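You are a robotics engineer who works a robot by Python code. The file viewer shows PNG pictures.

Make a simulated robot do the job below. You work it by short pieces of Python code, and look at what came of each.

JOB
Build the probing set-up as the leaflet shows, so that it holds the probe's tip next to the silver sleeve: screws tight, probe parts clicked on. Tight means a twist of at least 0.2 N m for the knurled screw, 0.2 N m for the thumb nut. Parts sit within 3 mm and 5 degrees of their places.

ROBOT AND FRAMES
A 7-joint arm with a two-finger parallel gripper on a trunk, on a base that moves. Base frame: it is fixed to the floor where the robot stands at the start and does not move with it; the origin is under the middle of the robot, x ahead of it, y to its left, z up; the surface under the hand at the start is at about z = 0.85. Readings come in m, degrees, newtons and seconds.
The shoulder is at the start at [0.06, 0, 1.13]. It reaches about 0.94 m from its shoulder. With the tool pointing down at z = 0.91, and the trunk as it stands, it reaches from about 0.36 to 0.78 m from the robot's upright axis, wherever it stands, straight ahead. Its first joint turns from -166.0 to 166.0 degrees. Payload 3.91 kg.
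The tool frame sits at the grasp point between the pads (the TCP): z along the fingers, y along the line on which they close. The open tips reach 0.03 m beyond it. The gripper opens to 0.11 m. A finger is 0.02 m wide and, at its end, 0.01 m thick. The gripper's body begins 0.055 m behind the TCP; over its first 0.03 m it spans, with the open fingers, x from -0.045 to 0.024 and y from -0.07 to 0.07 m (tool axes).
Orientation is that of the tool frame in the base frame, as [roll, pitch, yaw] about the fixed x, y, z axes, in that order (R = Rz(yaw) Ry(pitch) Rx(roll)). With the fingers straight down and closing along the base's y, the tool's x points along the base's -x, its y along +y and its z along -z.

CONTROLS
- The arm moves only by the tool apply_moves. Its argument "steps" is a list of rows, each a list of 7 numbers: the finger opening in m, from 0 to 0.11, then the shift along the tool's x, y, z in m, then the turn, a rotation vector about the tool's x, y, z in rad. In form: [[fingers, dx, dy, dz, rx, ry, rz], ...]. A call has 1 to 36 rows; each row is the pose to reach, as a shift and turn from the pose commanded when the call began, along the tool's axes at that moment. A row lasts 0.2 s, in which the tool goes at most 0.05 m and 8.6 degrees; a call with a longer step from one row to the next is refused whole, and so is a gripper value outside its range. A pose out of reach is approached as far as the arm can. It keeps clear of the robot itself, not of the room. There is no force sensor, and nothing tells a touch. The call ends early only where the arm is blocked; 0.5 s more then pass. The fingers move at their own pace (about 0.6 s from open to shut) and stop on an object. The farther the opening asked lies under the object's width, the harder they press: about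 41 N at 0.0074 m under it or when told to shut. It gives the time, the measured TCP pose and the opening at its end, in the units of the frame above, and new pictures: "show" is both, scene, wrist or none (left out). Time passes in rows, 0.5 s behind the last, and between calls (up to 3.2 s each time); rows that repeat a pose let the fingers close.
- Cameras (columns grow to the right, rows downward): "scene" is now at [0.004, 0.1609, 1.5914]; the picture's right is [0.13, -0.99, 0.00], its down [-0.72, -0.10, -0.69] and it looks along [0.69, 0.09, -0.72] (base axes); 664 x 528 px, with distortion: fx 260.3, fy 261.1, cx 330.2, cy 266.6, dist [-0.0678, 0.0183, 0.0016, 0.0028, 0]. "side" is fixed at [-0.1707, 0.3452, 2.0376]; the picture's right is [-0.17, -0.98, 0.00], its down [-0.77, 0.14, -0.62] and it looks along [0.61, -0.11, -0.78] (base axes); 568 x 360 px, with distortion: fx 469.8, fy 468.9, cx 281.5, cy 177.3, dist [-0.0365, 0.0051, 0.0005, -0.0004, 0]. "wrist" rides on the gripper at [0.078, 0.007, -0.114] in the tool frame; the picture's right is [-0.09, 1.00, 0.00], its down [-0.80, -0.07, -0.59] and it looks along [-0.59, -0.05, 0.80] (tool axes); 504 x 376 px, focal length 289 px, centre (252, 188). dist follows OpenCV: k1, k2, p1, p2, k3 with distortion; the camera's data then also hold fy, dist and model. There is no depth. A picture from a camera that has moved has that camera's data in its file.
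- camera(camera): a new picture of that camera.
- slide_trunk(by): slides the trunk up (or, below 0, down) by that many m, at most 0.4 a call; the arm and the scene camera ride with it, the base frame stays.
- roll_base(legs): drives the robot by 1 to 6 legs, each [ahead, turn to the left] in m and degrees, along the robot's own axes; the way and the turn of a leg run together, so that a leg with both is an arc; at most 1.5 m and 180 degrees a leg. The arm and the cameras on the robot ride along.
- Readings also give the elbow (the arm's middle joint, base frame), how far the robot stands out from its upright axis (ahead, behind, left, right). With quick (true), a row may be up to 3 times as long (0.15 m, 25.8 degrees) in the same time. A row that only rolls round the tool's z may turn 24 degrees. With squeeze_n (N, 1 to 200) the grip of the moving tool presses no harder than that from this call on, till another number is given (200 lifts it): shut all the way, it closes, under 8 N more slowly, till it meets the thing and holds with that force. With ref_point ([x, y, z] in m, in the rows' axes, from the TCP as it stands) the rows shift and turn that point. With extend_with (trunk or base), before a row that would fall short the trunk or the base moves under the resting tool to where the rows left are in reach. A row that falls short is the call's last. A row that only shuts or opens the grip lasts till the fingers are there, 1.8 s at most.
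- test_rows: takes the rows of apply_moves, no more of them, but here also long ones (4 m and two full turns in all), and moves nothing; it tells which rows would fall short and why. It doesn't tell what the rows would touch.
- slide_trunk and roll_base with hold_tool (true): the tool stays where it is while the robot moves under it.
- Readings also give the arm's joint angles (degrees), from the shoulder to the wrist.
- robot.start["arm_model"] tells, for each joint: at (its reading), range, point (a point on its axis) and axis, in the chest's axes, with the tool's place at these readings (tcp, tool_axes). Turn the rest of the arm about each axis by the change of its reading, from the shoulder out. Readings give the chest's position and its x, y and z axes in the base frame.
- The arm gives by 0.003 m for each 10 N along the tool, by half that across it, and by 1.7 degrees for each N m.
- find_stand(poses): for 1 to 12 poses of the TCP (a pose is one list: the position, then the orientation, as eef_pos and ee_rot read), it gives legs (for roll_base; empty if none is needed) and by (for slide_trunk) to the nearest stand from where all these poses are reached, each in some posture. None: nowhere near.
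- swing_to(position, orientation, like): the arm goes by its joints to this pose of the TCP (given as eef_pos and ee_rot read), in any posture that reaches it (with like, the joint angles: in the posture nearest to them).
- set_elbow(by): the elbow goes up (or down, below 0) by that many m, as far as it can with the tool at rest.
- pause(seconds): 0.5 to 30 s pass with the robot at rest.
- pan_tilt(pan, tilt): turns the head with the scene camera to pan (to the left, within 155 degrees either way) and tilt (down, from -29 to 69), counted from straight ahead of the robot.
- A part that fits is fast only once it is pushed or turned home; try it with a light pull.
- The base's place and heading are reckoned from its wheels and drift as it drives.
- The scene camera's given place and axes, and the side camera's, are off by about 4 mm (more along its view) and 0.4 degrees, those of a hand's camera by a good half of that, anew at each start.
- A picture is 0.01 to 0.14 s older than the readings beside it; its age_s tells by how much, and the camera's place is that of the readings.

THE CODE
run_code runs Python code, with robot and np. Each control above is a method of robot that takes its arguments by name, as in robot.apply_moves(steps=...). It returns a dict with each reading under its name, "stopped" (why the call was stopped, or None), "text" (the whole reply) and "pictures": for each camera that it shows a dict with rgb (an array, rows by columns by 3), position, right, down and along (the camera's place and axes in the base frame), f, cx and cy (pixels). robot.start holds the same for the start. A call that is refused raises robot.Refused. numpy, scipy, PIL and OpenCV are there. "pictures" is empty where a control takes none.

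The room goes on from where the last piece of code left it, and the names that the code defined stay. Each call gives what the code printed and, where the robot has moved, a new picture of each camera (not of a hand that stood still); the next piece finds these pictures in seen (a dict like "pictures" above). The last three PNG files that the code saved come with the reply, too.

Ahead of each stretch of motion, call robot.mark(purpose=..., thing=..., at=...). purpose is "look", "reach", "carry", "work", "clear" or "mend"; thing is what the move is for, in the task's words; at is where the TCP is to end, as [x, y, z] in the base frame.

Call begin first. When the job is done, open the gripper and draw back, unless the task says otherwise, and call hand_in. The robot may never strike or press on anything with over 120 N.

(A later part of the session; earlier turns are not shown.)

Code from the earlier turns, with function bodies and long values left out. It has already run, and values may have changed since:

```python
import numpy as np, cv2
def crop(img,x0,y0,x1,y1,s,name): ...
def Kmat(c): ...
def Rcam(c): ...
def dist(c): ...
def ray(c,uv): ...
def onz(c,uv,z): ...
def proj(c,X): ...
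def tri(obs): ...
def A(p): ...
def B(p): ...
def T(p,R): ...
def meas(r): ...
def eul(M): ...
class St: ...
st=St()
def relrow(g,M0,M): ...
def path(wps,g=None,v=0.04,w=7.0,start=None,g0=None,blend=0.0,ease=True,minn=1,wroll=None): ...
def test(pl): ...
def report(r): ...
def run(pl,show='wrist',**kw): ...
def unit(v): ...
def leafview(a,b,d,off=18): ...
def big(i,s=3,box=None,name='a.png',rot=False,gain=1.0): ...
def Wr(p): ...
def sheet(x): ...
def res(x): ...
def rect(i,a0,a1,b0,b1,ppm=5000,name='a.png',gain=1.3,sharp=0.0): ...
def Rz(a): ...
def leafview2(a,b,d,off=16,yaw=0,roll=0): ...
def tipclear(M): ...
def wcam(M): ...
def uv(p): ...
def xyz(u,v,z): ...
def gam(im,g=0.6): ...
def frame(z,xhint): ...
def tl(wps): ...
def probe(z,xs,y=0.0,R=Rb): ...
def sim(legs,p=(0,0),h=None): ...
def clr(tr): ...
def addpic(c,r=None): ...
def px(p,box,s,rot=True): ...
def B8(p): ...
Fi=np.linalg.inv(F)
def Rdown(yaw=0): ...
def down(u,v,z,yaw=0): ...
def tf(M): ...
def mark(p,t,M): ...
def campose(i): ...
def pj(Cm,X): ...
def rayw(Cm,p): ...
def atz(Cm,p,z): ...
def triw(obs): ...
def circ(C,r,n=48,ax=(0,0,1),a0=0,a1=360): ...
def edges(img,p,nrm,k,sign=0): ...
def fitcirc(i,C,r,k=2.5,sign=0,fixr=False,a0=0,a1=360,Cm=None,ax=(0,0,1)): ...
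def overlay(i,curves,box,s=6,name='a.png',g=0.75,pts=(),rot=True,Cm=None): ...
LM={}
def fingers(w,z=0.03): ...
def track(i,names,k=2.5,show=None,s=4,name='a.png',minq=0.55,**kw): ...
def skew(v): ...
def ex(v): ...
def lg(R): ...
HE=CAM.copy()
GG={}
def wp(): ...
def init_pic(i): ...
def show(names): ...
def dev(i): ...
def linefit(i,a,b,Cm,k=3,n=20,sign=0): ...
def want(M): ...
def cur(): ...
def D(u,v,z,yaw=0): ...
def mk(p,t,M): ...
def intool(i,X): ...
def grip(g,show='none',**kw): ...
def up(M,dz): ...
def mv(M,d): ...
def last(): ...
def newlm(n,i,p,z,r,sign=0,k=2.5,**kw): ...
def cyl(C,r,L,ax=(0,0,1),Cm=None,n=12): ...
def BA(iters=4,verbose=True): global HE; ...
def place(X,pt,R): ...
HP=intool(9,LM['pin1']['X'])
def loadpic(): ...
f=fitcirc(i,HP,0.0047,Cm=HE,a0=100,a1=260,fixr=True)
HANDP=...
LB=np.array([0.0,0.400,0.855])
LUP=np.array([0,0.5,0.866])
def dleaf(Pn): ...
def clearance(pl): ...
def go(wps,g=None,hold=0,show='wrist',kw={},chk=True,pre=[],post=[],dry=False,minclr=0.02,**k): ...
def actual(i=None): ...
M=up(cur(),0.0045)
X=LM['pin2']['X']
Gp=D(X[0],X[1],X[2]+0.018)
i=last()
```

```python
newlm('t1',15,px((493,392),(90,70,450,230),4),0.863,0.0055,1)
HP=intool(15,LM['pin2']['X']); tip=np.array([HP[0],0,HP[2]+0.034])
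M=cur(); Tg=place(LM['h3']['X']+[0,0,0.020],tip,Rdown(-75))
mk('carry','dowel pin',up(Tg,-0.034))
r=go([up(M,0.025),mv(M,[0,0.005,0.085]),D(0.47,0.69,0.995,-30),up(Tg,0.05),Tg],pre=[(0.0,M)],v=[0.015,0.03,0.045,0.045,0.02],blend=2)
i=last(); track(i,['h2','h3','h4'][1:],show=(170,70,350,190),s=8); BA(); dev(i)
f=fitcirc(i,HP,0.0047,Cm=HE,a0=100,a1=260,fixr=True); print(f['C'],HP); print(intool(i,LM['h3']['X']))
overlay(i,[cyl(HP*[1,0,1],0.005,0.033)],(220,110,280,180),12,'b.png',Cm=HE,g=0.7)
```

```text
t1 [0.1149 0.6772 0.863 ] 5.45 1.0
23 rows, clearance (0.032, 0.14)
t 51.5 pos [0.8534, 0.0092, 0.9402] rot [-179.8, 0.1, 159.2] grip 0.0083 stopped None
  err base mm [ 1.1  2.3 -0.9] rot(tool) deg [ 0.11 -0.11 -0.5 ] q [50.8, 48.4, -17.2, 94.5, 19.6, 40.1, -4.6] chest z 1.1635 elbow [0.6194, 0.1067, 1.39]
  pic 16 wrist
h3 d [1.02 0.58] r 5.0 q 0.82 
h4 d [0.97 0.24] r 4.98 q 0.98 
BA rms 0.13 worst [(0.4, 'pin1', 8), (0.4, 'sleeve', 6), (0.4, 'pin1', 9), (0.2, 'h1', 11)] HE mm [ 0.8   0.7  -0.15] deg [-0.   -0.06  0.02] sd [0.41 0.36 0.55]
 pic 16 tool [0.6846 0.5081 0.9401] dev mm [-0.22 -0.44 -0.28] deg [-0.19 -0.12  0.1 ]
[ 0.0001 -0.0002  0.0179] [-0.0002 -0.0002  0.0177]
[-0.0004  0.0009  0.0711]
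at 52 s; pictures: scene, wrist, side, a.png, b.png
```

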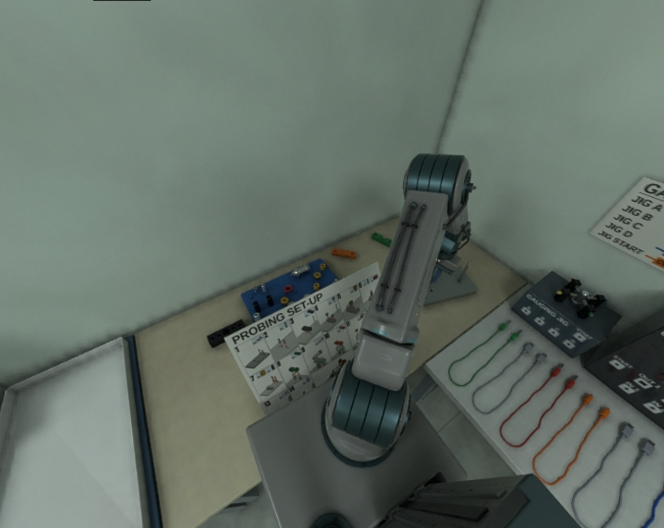

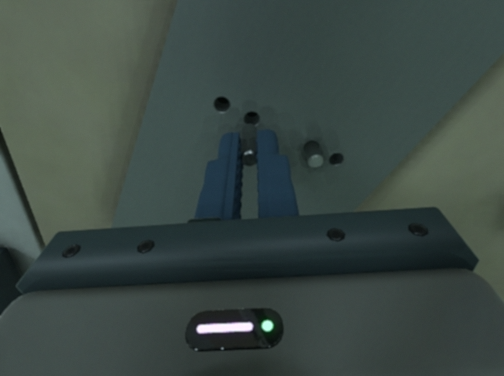

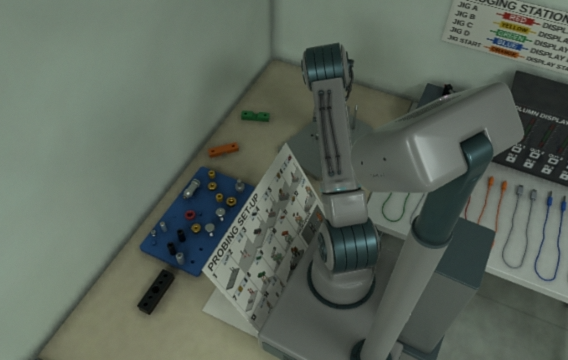

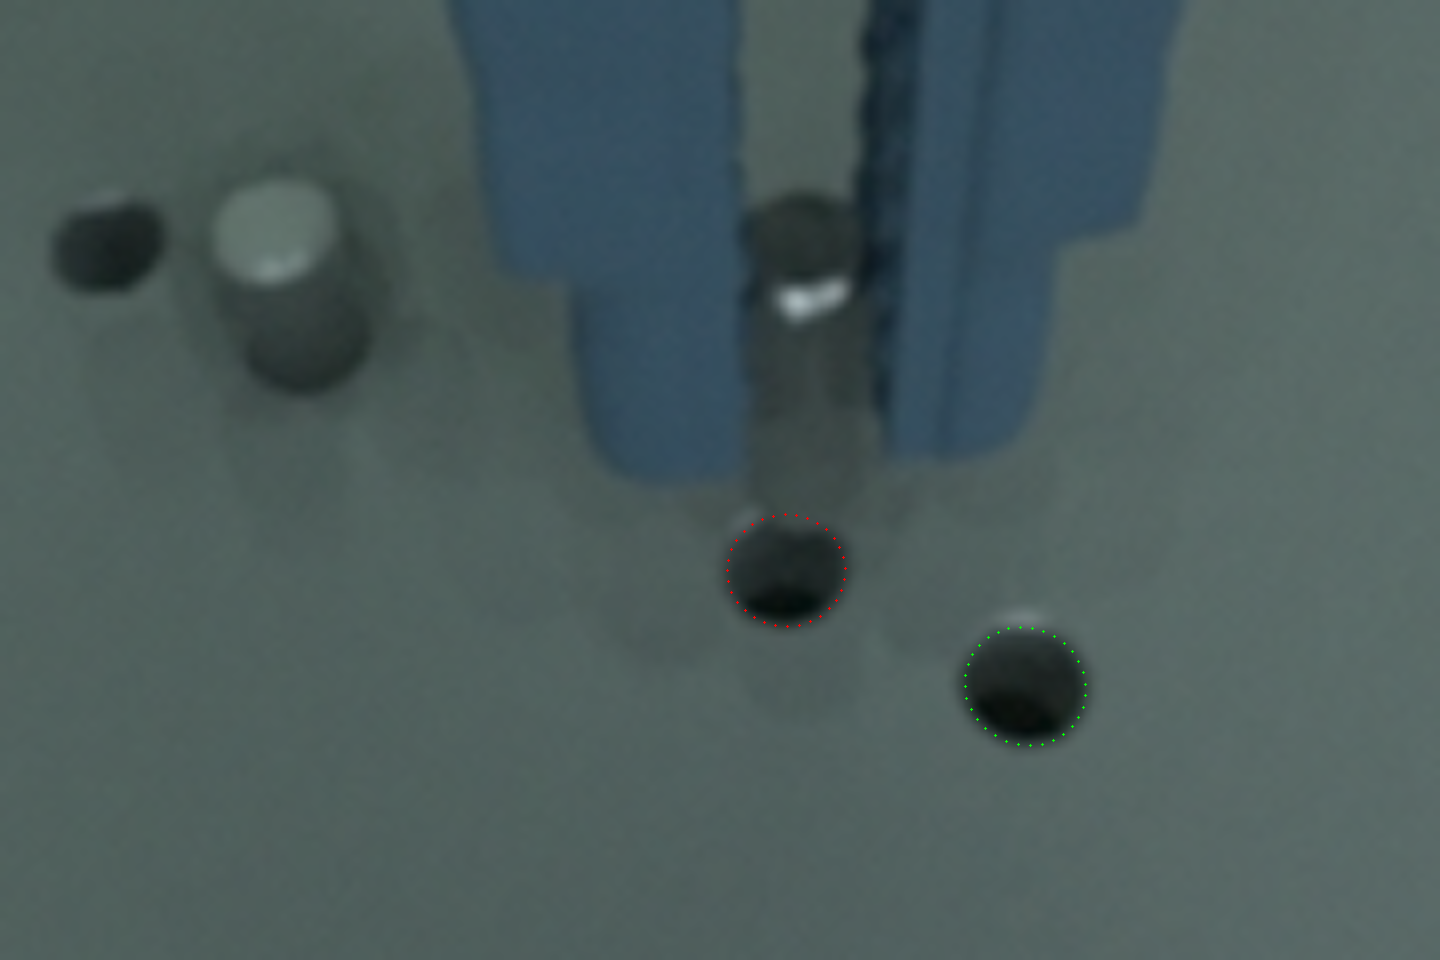

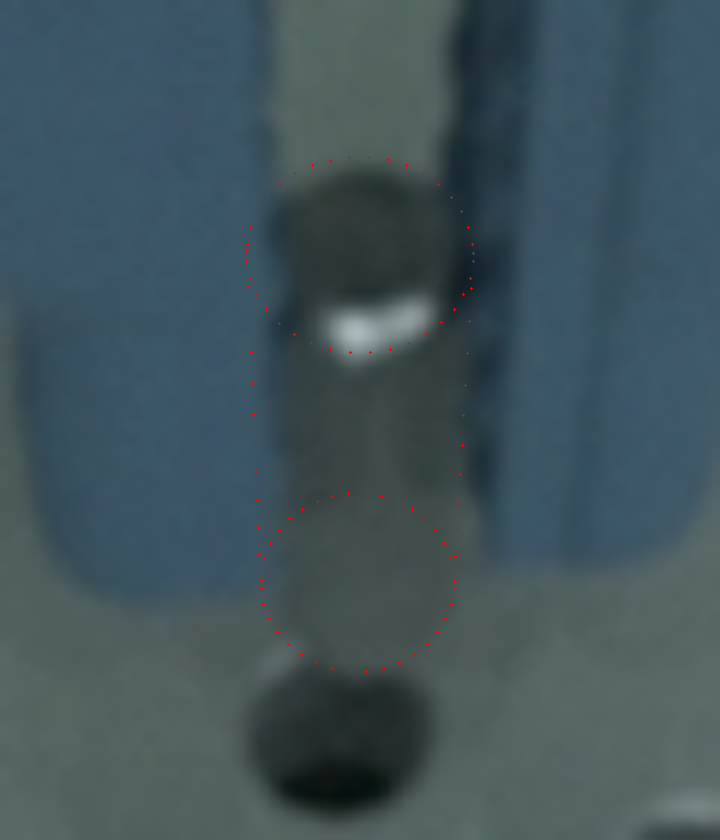

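```python
track(16,['h1']); BA(); dev(16)
def corr(i,pt,X):
    """xy shift that brings tool point pt (as in picture i) over X"""
    M=st.pics[i]['tool']; d=np.array(X)-(M[:3,:3]@pt+M[:3,3]); print('corr mm',(d*1000).round(2)); return d
tip=np.array([0.0,-0.0001,0.0518])
d=corr(16,tip,LM['h3']['X']); M=mv(cur(),[d[0],d[1],0])
mk('work','dowel pin',up(M,d[2]-0.0143))
r=go([up(M,d[2]+0.005),up(M,d[2]-0.0143-0.004)],v=[0.007,0.005])
i=loadpic(); track(i,['h1','h4'],show=(170,90,370,210),s=7); BA(); dev(i)
```

```text
h1 d [0.61 0.22] r 5.07 q 0.88 
BA rms 0.13 worst [(0.4, 'pin1', 8), (0.4, 'sleeve', 6), (0.4, 'pin1', 9), (0.3, 'h1', 11)] HE mm [ 0.74  0.77 -0.12] deg [ 0.02 -0.05  0.03] sd [0.4  0.35 0.55]
 pic 16 tool [0.6846 0.5081 0.9399] dev mm [-0.15 -0.45 -0.49] deg [-0.19 -0.12  0.09]
corr mm [  0.01   1.   -18.82]
9 rows, clearance (0.141, 0.311)
t 53.6 pos [0.852, 0.0099, 0.9061] rot [-179.8, 0.1, 159.2] grip 0.0083 stopped None
  err base mm [-0.9  2.3  2.1] rot(tool) deg [ 0.11 -0.11 -0.5 ] q [51.1, 52.2, -16.7, 93.7, 21.7, 37.2, -6.0] chest z 1.1632 elbow [0.6357, 0.1073, 1.3671]
  pic 17 wrist
h1 d [-0.05 -1.11] r 4.89 q 0.93 
h4 d [-0.48 -1.06] r 4.98 q 0.87 
BA rms 0.13 worst [(0.4, 'pin1', 8), (0.4, 'sleeve', 6), (0.4, 'pin1', 9), (0.3, 'h1', 11)] HE mm [ 0.68  0.8  -0.08] deg [ 0.03 -0.05  0.05] sd [0.4  0.35 0.55]
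 pic 17 tool [0.6848 0.5095 0.9062] dev mm [ 0.02 -0.01  2.94] deg [-0.17 -0.18  0.13]
at 54 s; pictures: scene, wrist, side, a.png
```

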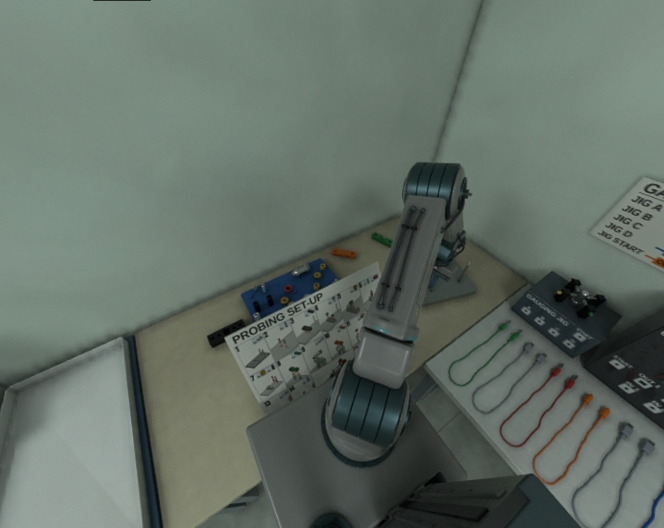

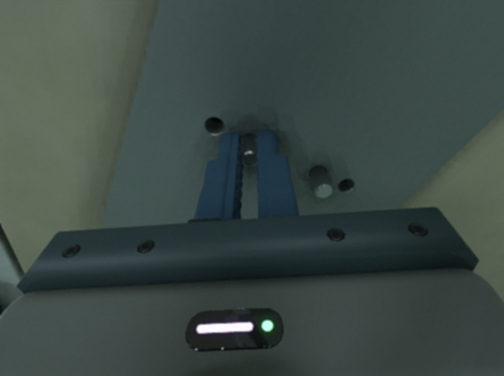

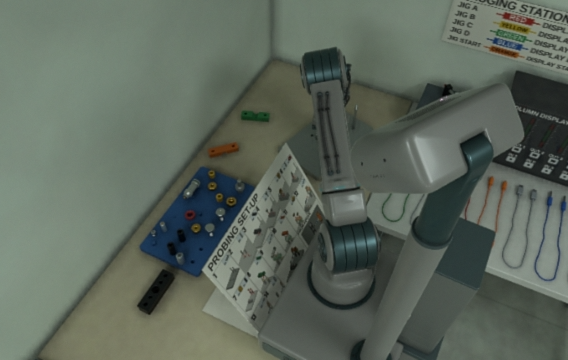

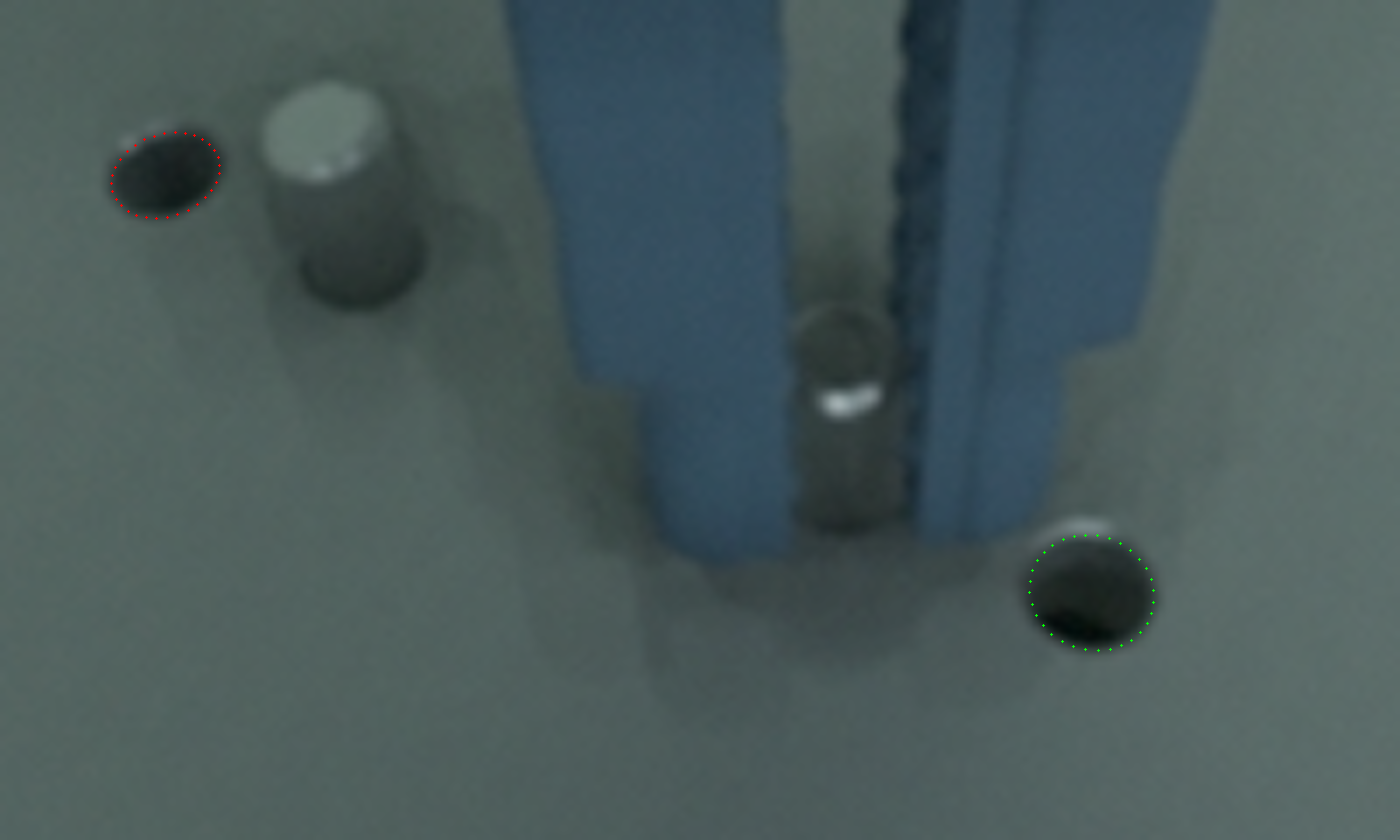

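```python
M=up(cur(),0.003)
mk('clear','dowel pin',up(M,0.04))
go([],pre=[(0.0,M),(0.022,M)],show='none')
bc=np.mean([LM[n]['X'] for n in ('bh1','bh2','bh4','bh5')],0); bd=LM['bh5']['X']-LM['bh1']['X']; ba=np.degrees(np.arctan2(bd[1],bd[0])); print(bc,ba)
Gp=D(bc[0],bc[1],bc[2]+0.014,90+ba)
mk('reach','black block',Gp)
r=go([up(M,0.025),up(M,0.08),D(0.47,0.70,0.99,-5),D(0.12,0.72,0.99,70),up(Gp,0.06)],g=[0.022,0.022,0.04,0.06,0.06],v=[0.02,0.04,0.045,0.045,0.035],w=8,blend=2)
i=last(); track(i,['bh1','bh2','bh3','bh4','bh5'],show=(90,20,450,230),s=4); BA(); dev(i); print(intool(i,LM['bh3']['X']))
```

```text
2 rows, clearance (0.141, 0.311)
t 54.3 pos [0.8533, 0.0108, 0.9059] rot [179.7, -0.2, 159.2] grip 0.0224 stopped None
  err base mm [ 0.4  3.2 -1.1] rot(tool) deg [-0.39  0.19 -0.5 ] q [51.4, 52.2, -16.4, 93.6, 21.8, 37.6, -6.3] chest z 1.163 elbow [0.6366, 0.1054, 1.3675]
[-0.0041  0.7158  0.8712] 0.9206257817581708
27 rows, clearance (0.035, 0.099)
t 60.1 pos [0.4169, 0.5821, 0.9449] rot [-180.0, -0.3, -35.1] grip 0.0595 stopped None
  err base mm [-3.   0.4 -0.6] rot(tool) deg [ 0.07  0.29 -0.28] q [-10.4, 41.2, 18.7, 109.8, -23.5, 32.7, -48.0] chest z 1.1631 elbow [0.4265, 0.3643, 1.4277]
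  pic 18 wrist
bh1 d [1.31 2.3 ] r 5.38 q 1.0 
bh2 d [1.37 2.43] r 5.27 q 1.0 
bh3 d [1.44 2.64] r 11.27 q 0.93 
bh4 d [1.83 3.06] r 5.43 q 0.97 
bh5 d [ 2.04 -0.88] r 3.7 q 0.57 REJ
BA rms 0.13 worst [(0.4, 'pin1', 8), (0.4, 'sleeve', 6), (0.4, 'pin1', 9), (0.3, 'h1', 11)] HE mm [ 1.27  0.59 -0.89] deg [-0.03 -0.04 -0.08] sd [0.34 0.3  0.47]
 pic 18 tool [-0.0037  0.7159  0.9449] dev mm [ 0.38  0.12 -0.22] deg [ 0.1  -0.19 -0.03]
[-0.001   0.0013  0.0727]
at 60 s; pictures: scene, wrist, side, a.png
```

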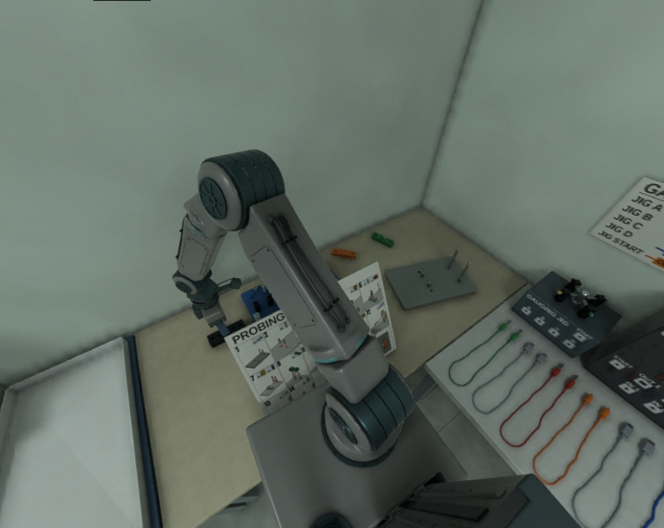

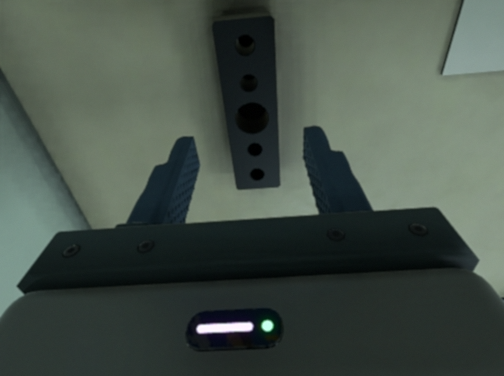

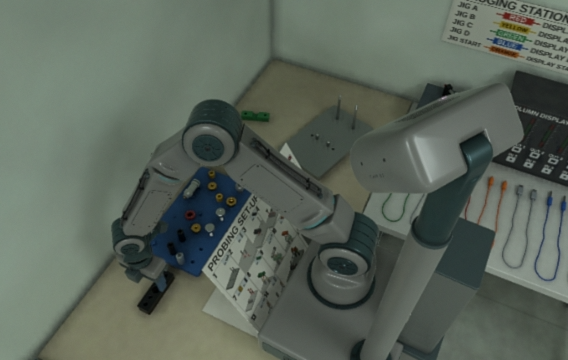

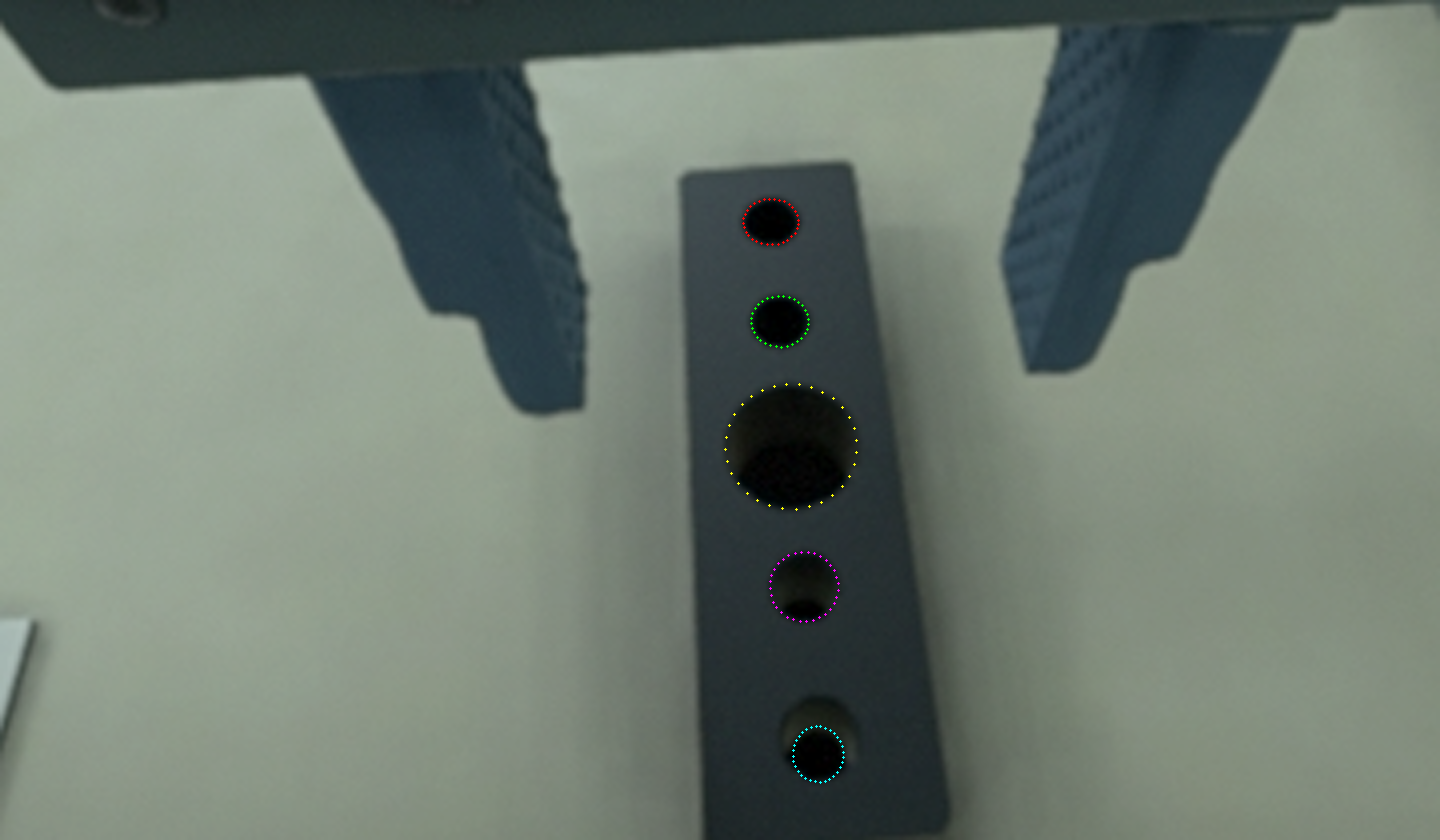

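```python
bc=np.mean([LM[n]['X'] for n in ('bh1','bh2','bh4','bh5')],0); bd=LM['bh5']['X']-LM['bh1']['X']; ba=np.degrees(np.arctan2(bd[1],bd[0])); print(bc,ba)
Gp=D(bc[0],bc[1],bc[2]+0.015,90+ba)
r=go([up(Gp,0.025),Gp],g=0.045,v=[0.025,0.012])
i=last(); track(i,['bh2','bh3','bh4','bh5'],show=(160,20,350,230),s=5); BA(); dev(i)
for n in ('bh1','bh2','bh3','bh4','bh5'): print(n,intool(i,LM[n]['X']))
```

```text
[-0.0045  0.7148  0.8721] 1.0296508150395711
5 rows, clearance (0.108, 0.114)
t 61.4 pos [0.4156, 0.5817, 0.8866] rot [-180.0, -0.2, -35.0] grip 0.0454 stopped None
  err base mm [-3.3  0.6 -0.9] rot(tool) deg [ 0.08  0.2  -0.27] q [-13.3, 48.0, 15.0, 109.0, -26.2, 26.4, -45.6] chest z 1.1631 elbow [0.4295, 0.3925, 1.3938]
  pic 19 wrist
bh2 d [-0.43  0.92] r 5.31 q 1.0 
bh3 d [-0.44  0.98] r 11.32 q 1.0 
bh4 d [-0.44  1.03] r 5.52 q 1.0 
bh5 d [-0.23  1.4 ] r 5.85 q 0.8 
BA rms 0.13 worst [(0.4, 'pin1', 8), (0.4, 'sleeve', 6), (0.4, 'pin1', 9), (0.3, 'h1', 11)] HE mm [ 1.39  0.63 -0.96] deg [-0.04 -0.06 -0.08] sd [0.31 0.28 0.46]
 pic 19 tool [-0.0044  0.7149  0.8867] dev mm [ 0.13  0.03 -0.35] deg [ 0.07 -0.13 -0.01]
bh1 [-0.0463  0.0001  0.0143]
bh2 [-0.0243  0.0001  0.0144]
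bh3 [-0.0003  0.0002  0.0144]
bh4 [0.0237 0.0001 0.0145]
bh5 [0.0457 0.0001 0.0146]
at 61 s; pictures: scene, wrist, side, a.png
```

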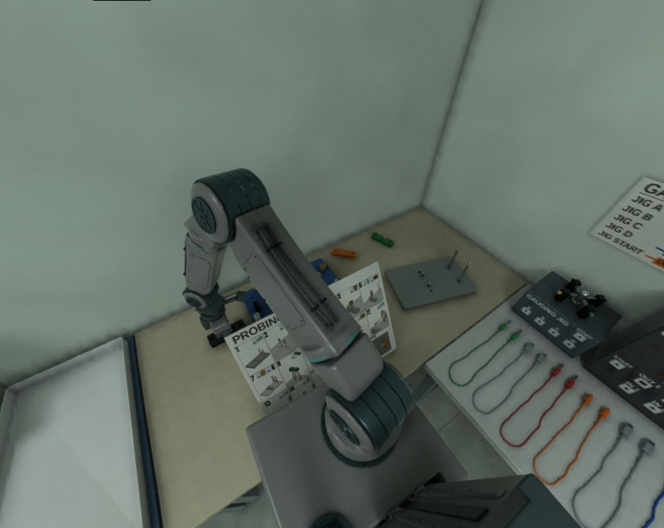

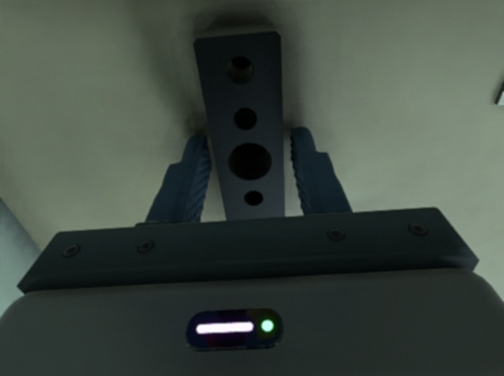

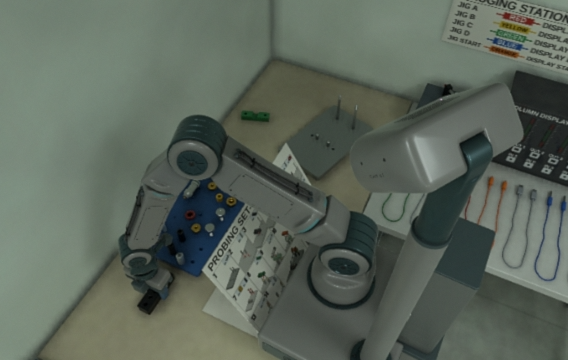

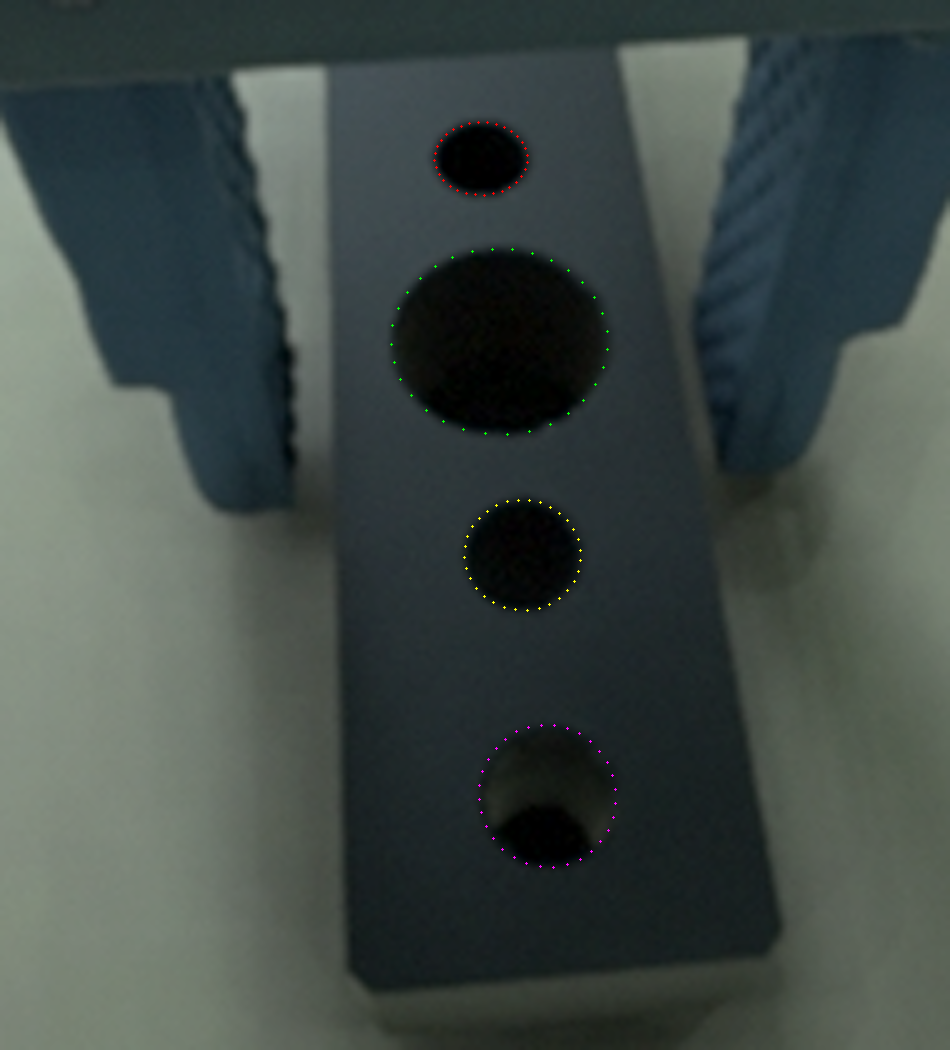

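```python
def plate():
    c=np.mean([LM[n]['X'] for n in ('h1','h2','h3','h4')],0); d=0.046*(LM['h1']['X']-LM['h4']['X'])+0.024*(LM['h2']['X']-LM['h3']['X']); d[2]=0; d=unit(d)
    a=np.array([d[1],-d[0],0]); return c,a,d,np.degrees(np.arctan2(a[1],a[0]))
PC,PA,PD,PY=plate(); print(PC,PA,PD,PY)
HB={n:intool(19,LM[n]['X']) for n in ('bh2','bh3','bh4','bh5')}
bot=np.array([-0.0003,0,0.0144+0.022])
Tg=place(PC-0.045*PA+[0,0,0.030],bot,Rdown(PY))
M=cur(); mk('carry','black block',place(PC,bot,Rdown(PY)))
r=go([up(M,0.03),mv(M,[0.02,0,0.115]),D(0.47,0.70,1.005,10),up(Tg,0.045),Tg],pre=[(0.0,M)],v=[0.018,0.035,0.045,0.045,0.02],w=8,blend=2)
i=last(); track(i,['h4'],show=(90,0,450,230),s=4); 
for n,X in HB.items(): f=fitcirc(i,X,LM[n]['r'],Cm=HE,sign=1); print(n,f['C'],X,f['q'])
overlay(i,[circ(LM[n]['X']+[0,0,dz],0.005) for n,dz in (('h1',0),('h2',0.02),('h3',0.02),('h4',0))],(120,40,320,220),6,'b.png')
```

```text
[0.6911 0.532  0.87  ] [ 0.9586 -0.2849  0.    ] [0.2849 0.9586 0.    ] -16.552795269091114
25 rows, clearance (0.039, 0.108)
t 67.3 pos [0.8436, 0.0606, 0.9352] rot [179.8, -0.1, -142.6] grip 0.0355 stopped None
  err base mm [-0.4  3.  -1.8] rot(tool) deg [-0.21  0.01 -0.25] q [54.7, 45.8, -4.2, 98.0, 5.2, 36.5, -47.0] chest z 1.1639 elbow [0.6071, 0.0967, 1.4034]
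  pic 20 wrist
h4 d [-0.15 -0.69] r 5.05 q 0.95 
bh2 [-0.0238 -0.0002  0.0147] [-0.0243  0.0001  0.0144] 0.7166666666666667
bh3 [-0.0006 -0.0003  0.0142] [-0.0003  0.0002  0.0144] 0.43333333333333335
bh4 [ 0.0237 -0.0003  0.0144] [0.0237 0.0001 0.0145] 0.6333333333333333
bh5 [ 0.0456 -0.0005  0.0144] [0.0457 0.0001 0.0146] 0.6833333333333333
at 67 s; pictures: scene, wrist, side, a.png, b.png
```

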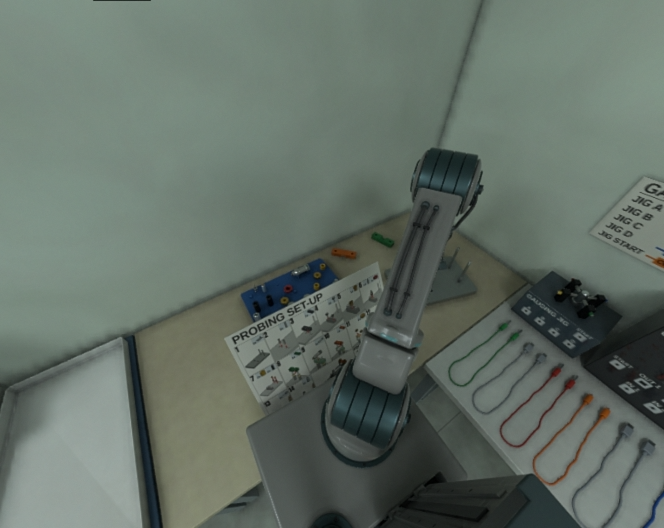

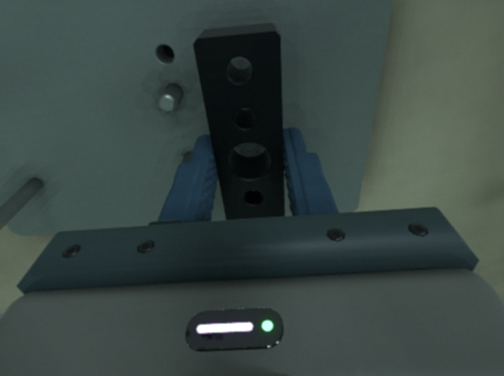

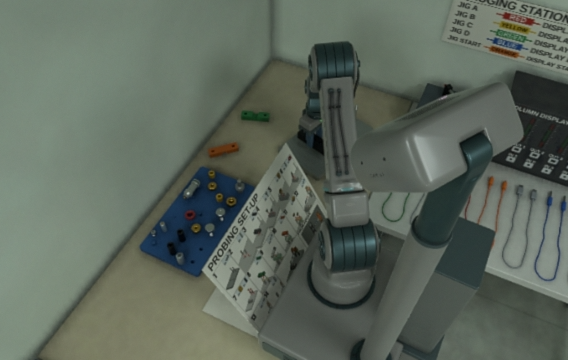

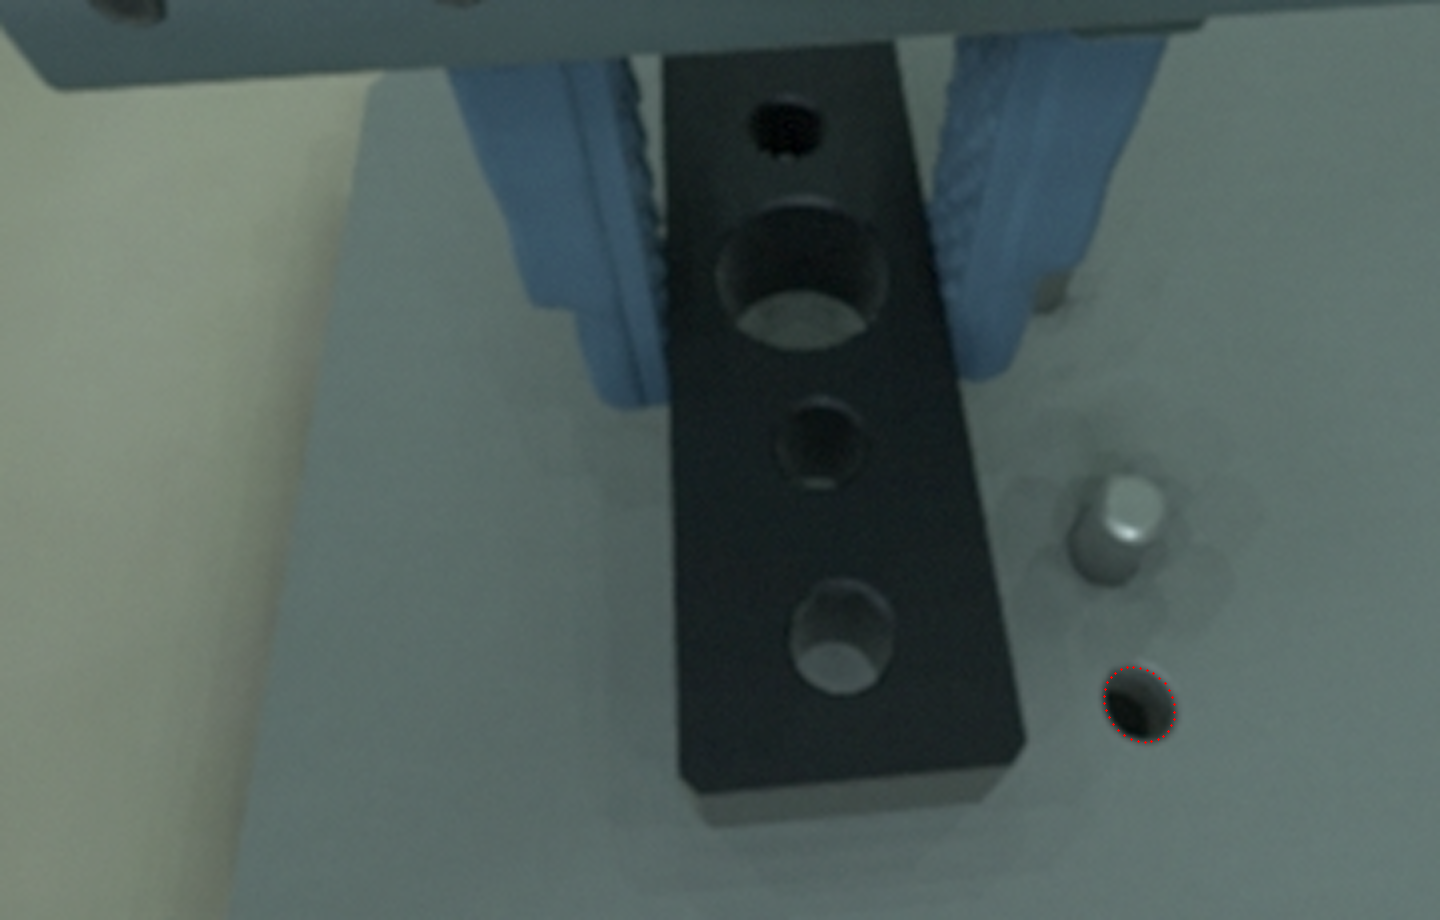

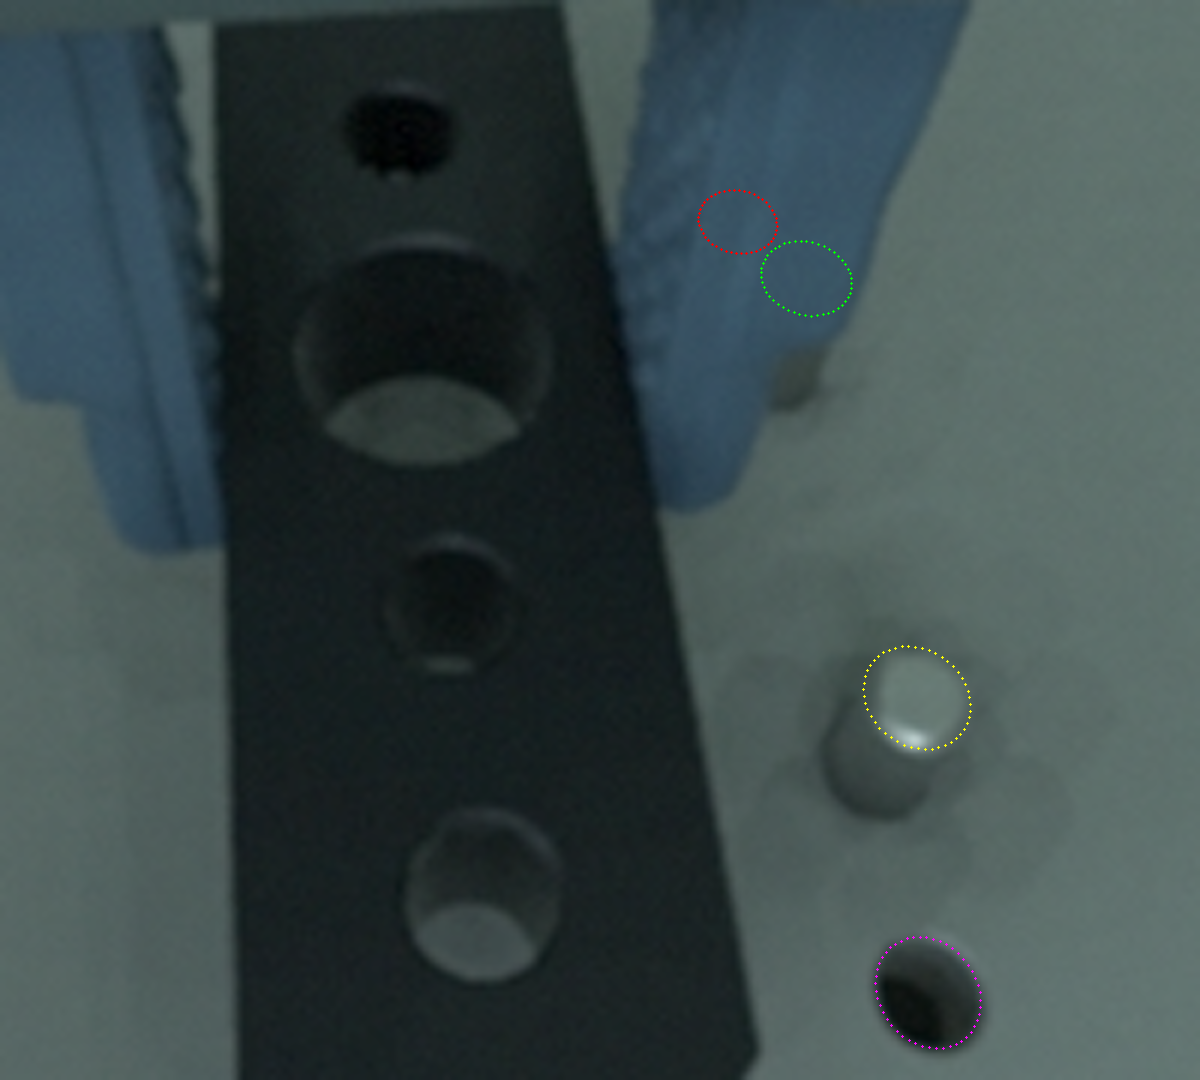

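```python
BA(); dev(20); PC,PA,PD,PY=plate(); print(PC,PY)
bot=np.array([-0.0003,-0.0003,0.0144+0.022])
Ma=actual(20); yawerr=np.degrees(np.arctan2(*( (Ma[:3,:3]@[-1,0,0])[[1,0]] )))-np.degrees(np.arctan2(PD[1],PD[0])); print('yaw err',yawerr)
def target(i,pt,X,R=None,frac=1.0):
    """command (table frame) that brings tool point pt to X with attitude R, assuming the offset seen in picture i persists"""
    c=st.pics[i]; Z=GG[c['epoch']]@Fi@c['cmd']; M=c['tool']
    dR=ex(lg(M[:3,:3]@Z[:3,:3].T)*frac); dp=(M[:3,3]-Z[:3,3])*frac
    R=M[:3,:3] if R is None else R
    return T(np.array(X)-R@np.array(pt)-dp,dR.T@R)
Tg=target(20,bot,PC,Rdown(PY),0.7)
r=go([up(Tg,0.029),up(Tg,0.022),up(Tg,0.012),up(Tg,-0.002)],v=[0.02,0.005,0.004,0.007],blend=1.5)
i=loadpic(); dev(i); big(i,3,(0,0,504,240),rot=True,gain=1.4)
```

```text
BA rms 0.13 worst [(0.4, 'pin1', 8), (0.4, 'sleeve', 6), (0.4, 'pin1', 9), (0.3, 'h1', 11)] HE mm [ 1.36  0.58 -0.91] deg [-0.04 -0.06 -0.09] sd [0.3  0.27 0.44]
 pic 20 tool [0.6476 0.5446 0.9361] dev mm [-0.21  0.14 -0.18] deg [ 0.01  0.05 -0.09]
[0.6911 0.5319 0.8698] -16.54373725185066
yaw err -0.11096663158892284
10 rows, clearance (0.145, 0.294)
t 69.4 pos [0.8713, 0.0248, 0.9089] rot [179.9, -0.2, -142.7] grip 0.0355 stopped None
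  err base mm [0.3 3.1 3.8] rot(tool) deg [-0.15  0.11 -0.06] q [58.4, 52.2, -3.9, 89.9, 5.0, 38.0, -49.9] chest z 1.1633 elbow [0.6314, 0.0766, 1.3681]
  pic 21 wrist
 pic 21 tool [0.6905 0.5317 0.9086] dev mm [-0.43  0.17  4.27] deg [-0.11  0.12 -0.21]
at 69 s; pictures: scene, wrist, side, a.png
```

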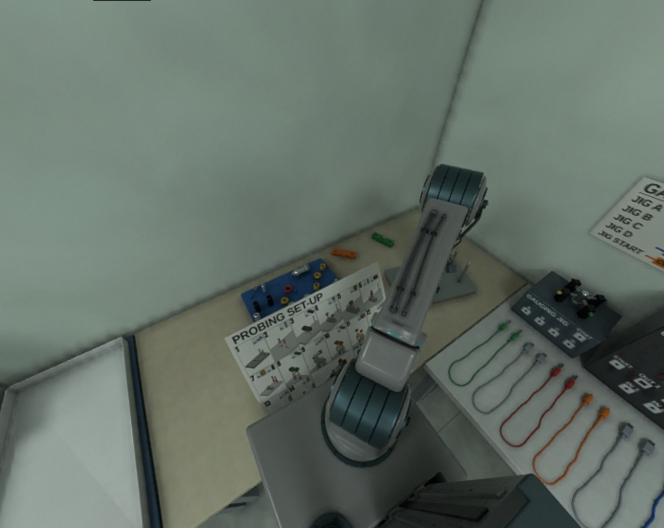

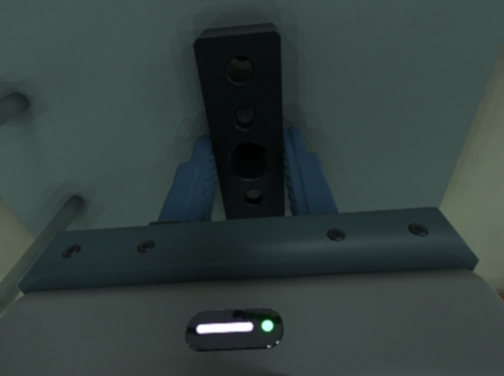

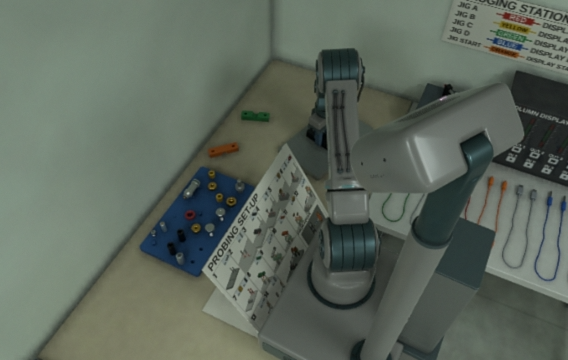

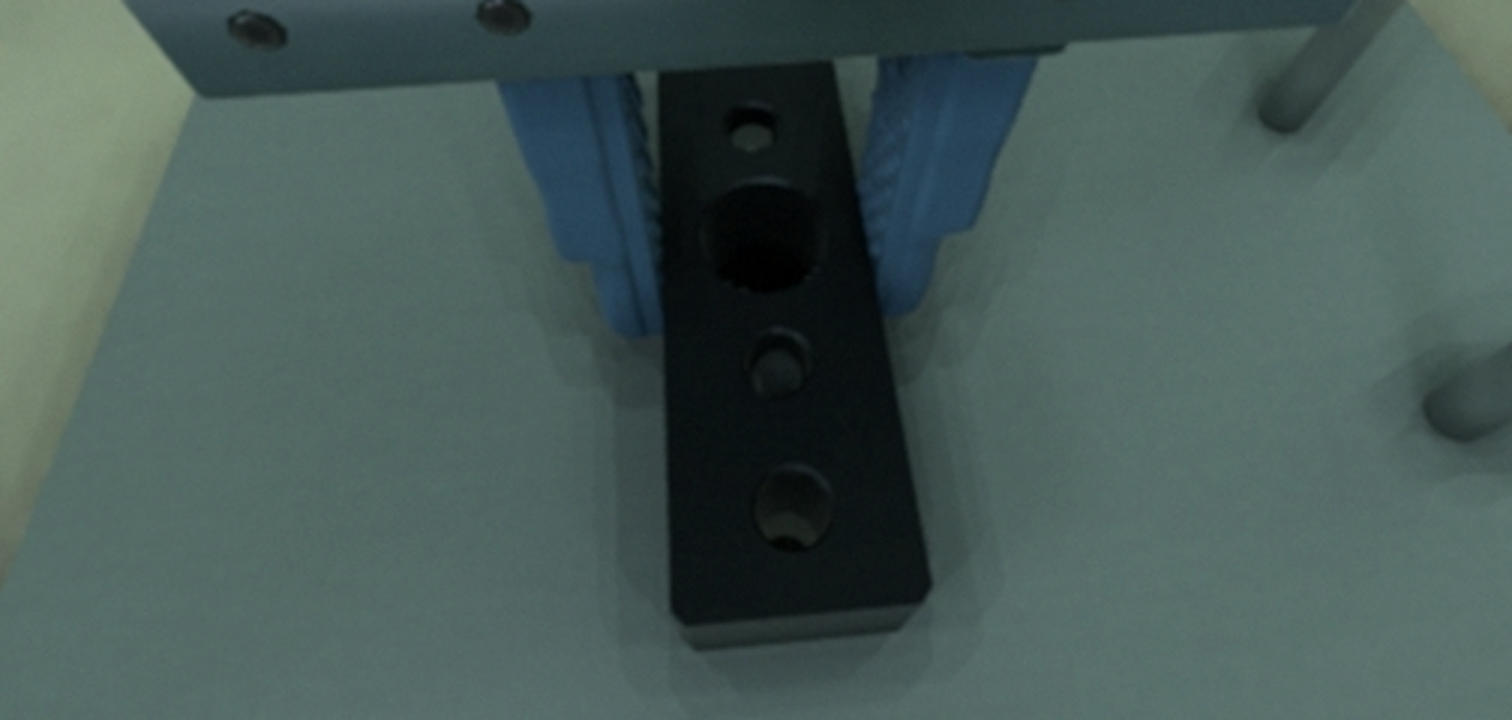

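```python
for i in (20,21):
    X,p,nr,off,w=linefit(i,(0.059,-0.012,0.0145),(0.059,0.012,0.0145),HE,k=4)
    Xt=np.mean([atz(HE,p[j]+off[j]*nr[j],0.0146) for j in range(len(p))],0); print('top end',Xt)
    X,p,nr,off,w=linefit(i,(Xt[0],-0.012,0.038),(Xt[0],0.012,0.038),HE,k=3)
    q=(p+off[:,None]*nr).mean(0); o,d=rayw(HE,q); print('bottom end',o+d*(Xt[0]-o[0])/d[0])
# table level from block's near bottom edge in picture 8 (block lying on the table)
overlay(21,[np.linspace((Xt[0],-0.015,z),(Xt[0],0.015,z),20) for z in (0.0146,0.0146+0.022,0.0146+0.024)],(180,10,300,130),8,'a.png',Cm=HE,g=0.55)
bx0=LM['bh3']['X']
overlay(8,[np.linspace(bx0+[-0.055,-0.0185-0.001,-t],bx0+[0.055,-0.0185+0.001,-t],30) for t in (0,0.022,0.024)],(320,100,504,190),8,'b.png',g=0.55)
```

```text
top end [0.0597 0.     0.0146]
bottom end [ 0.0597 -0.      0.0394]
top end [0.0596 0.     0.0146]
bottom end [ 0.0596 -0.0001  0.0398]
at 69 s; pictures: a.png, b.png
```

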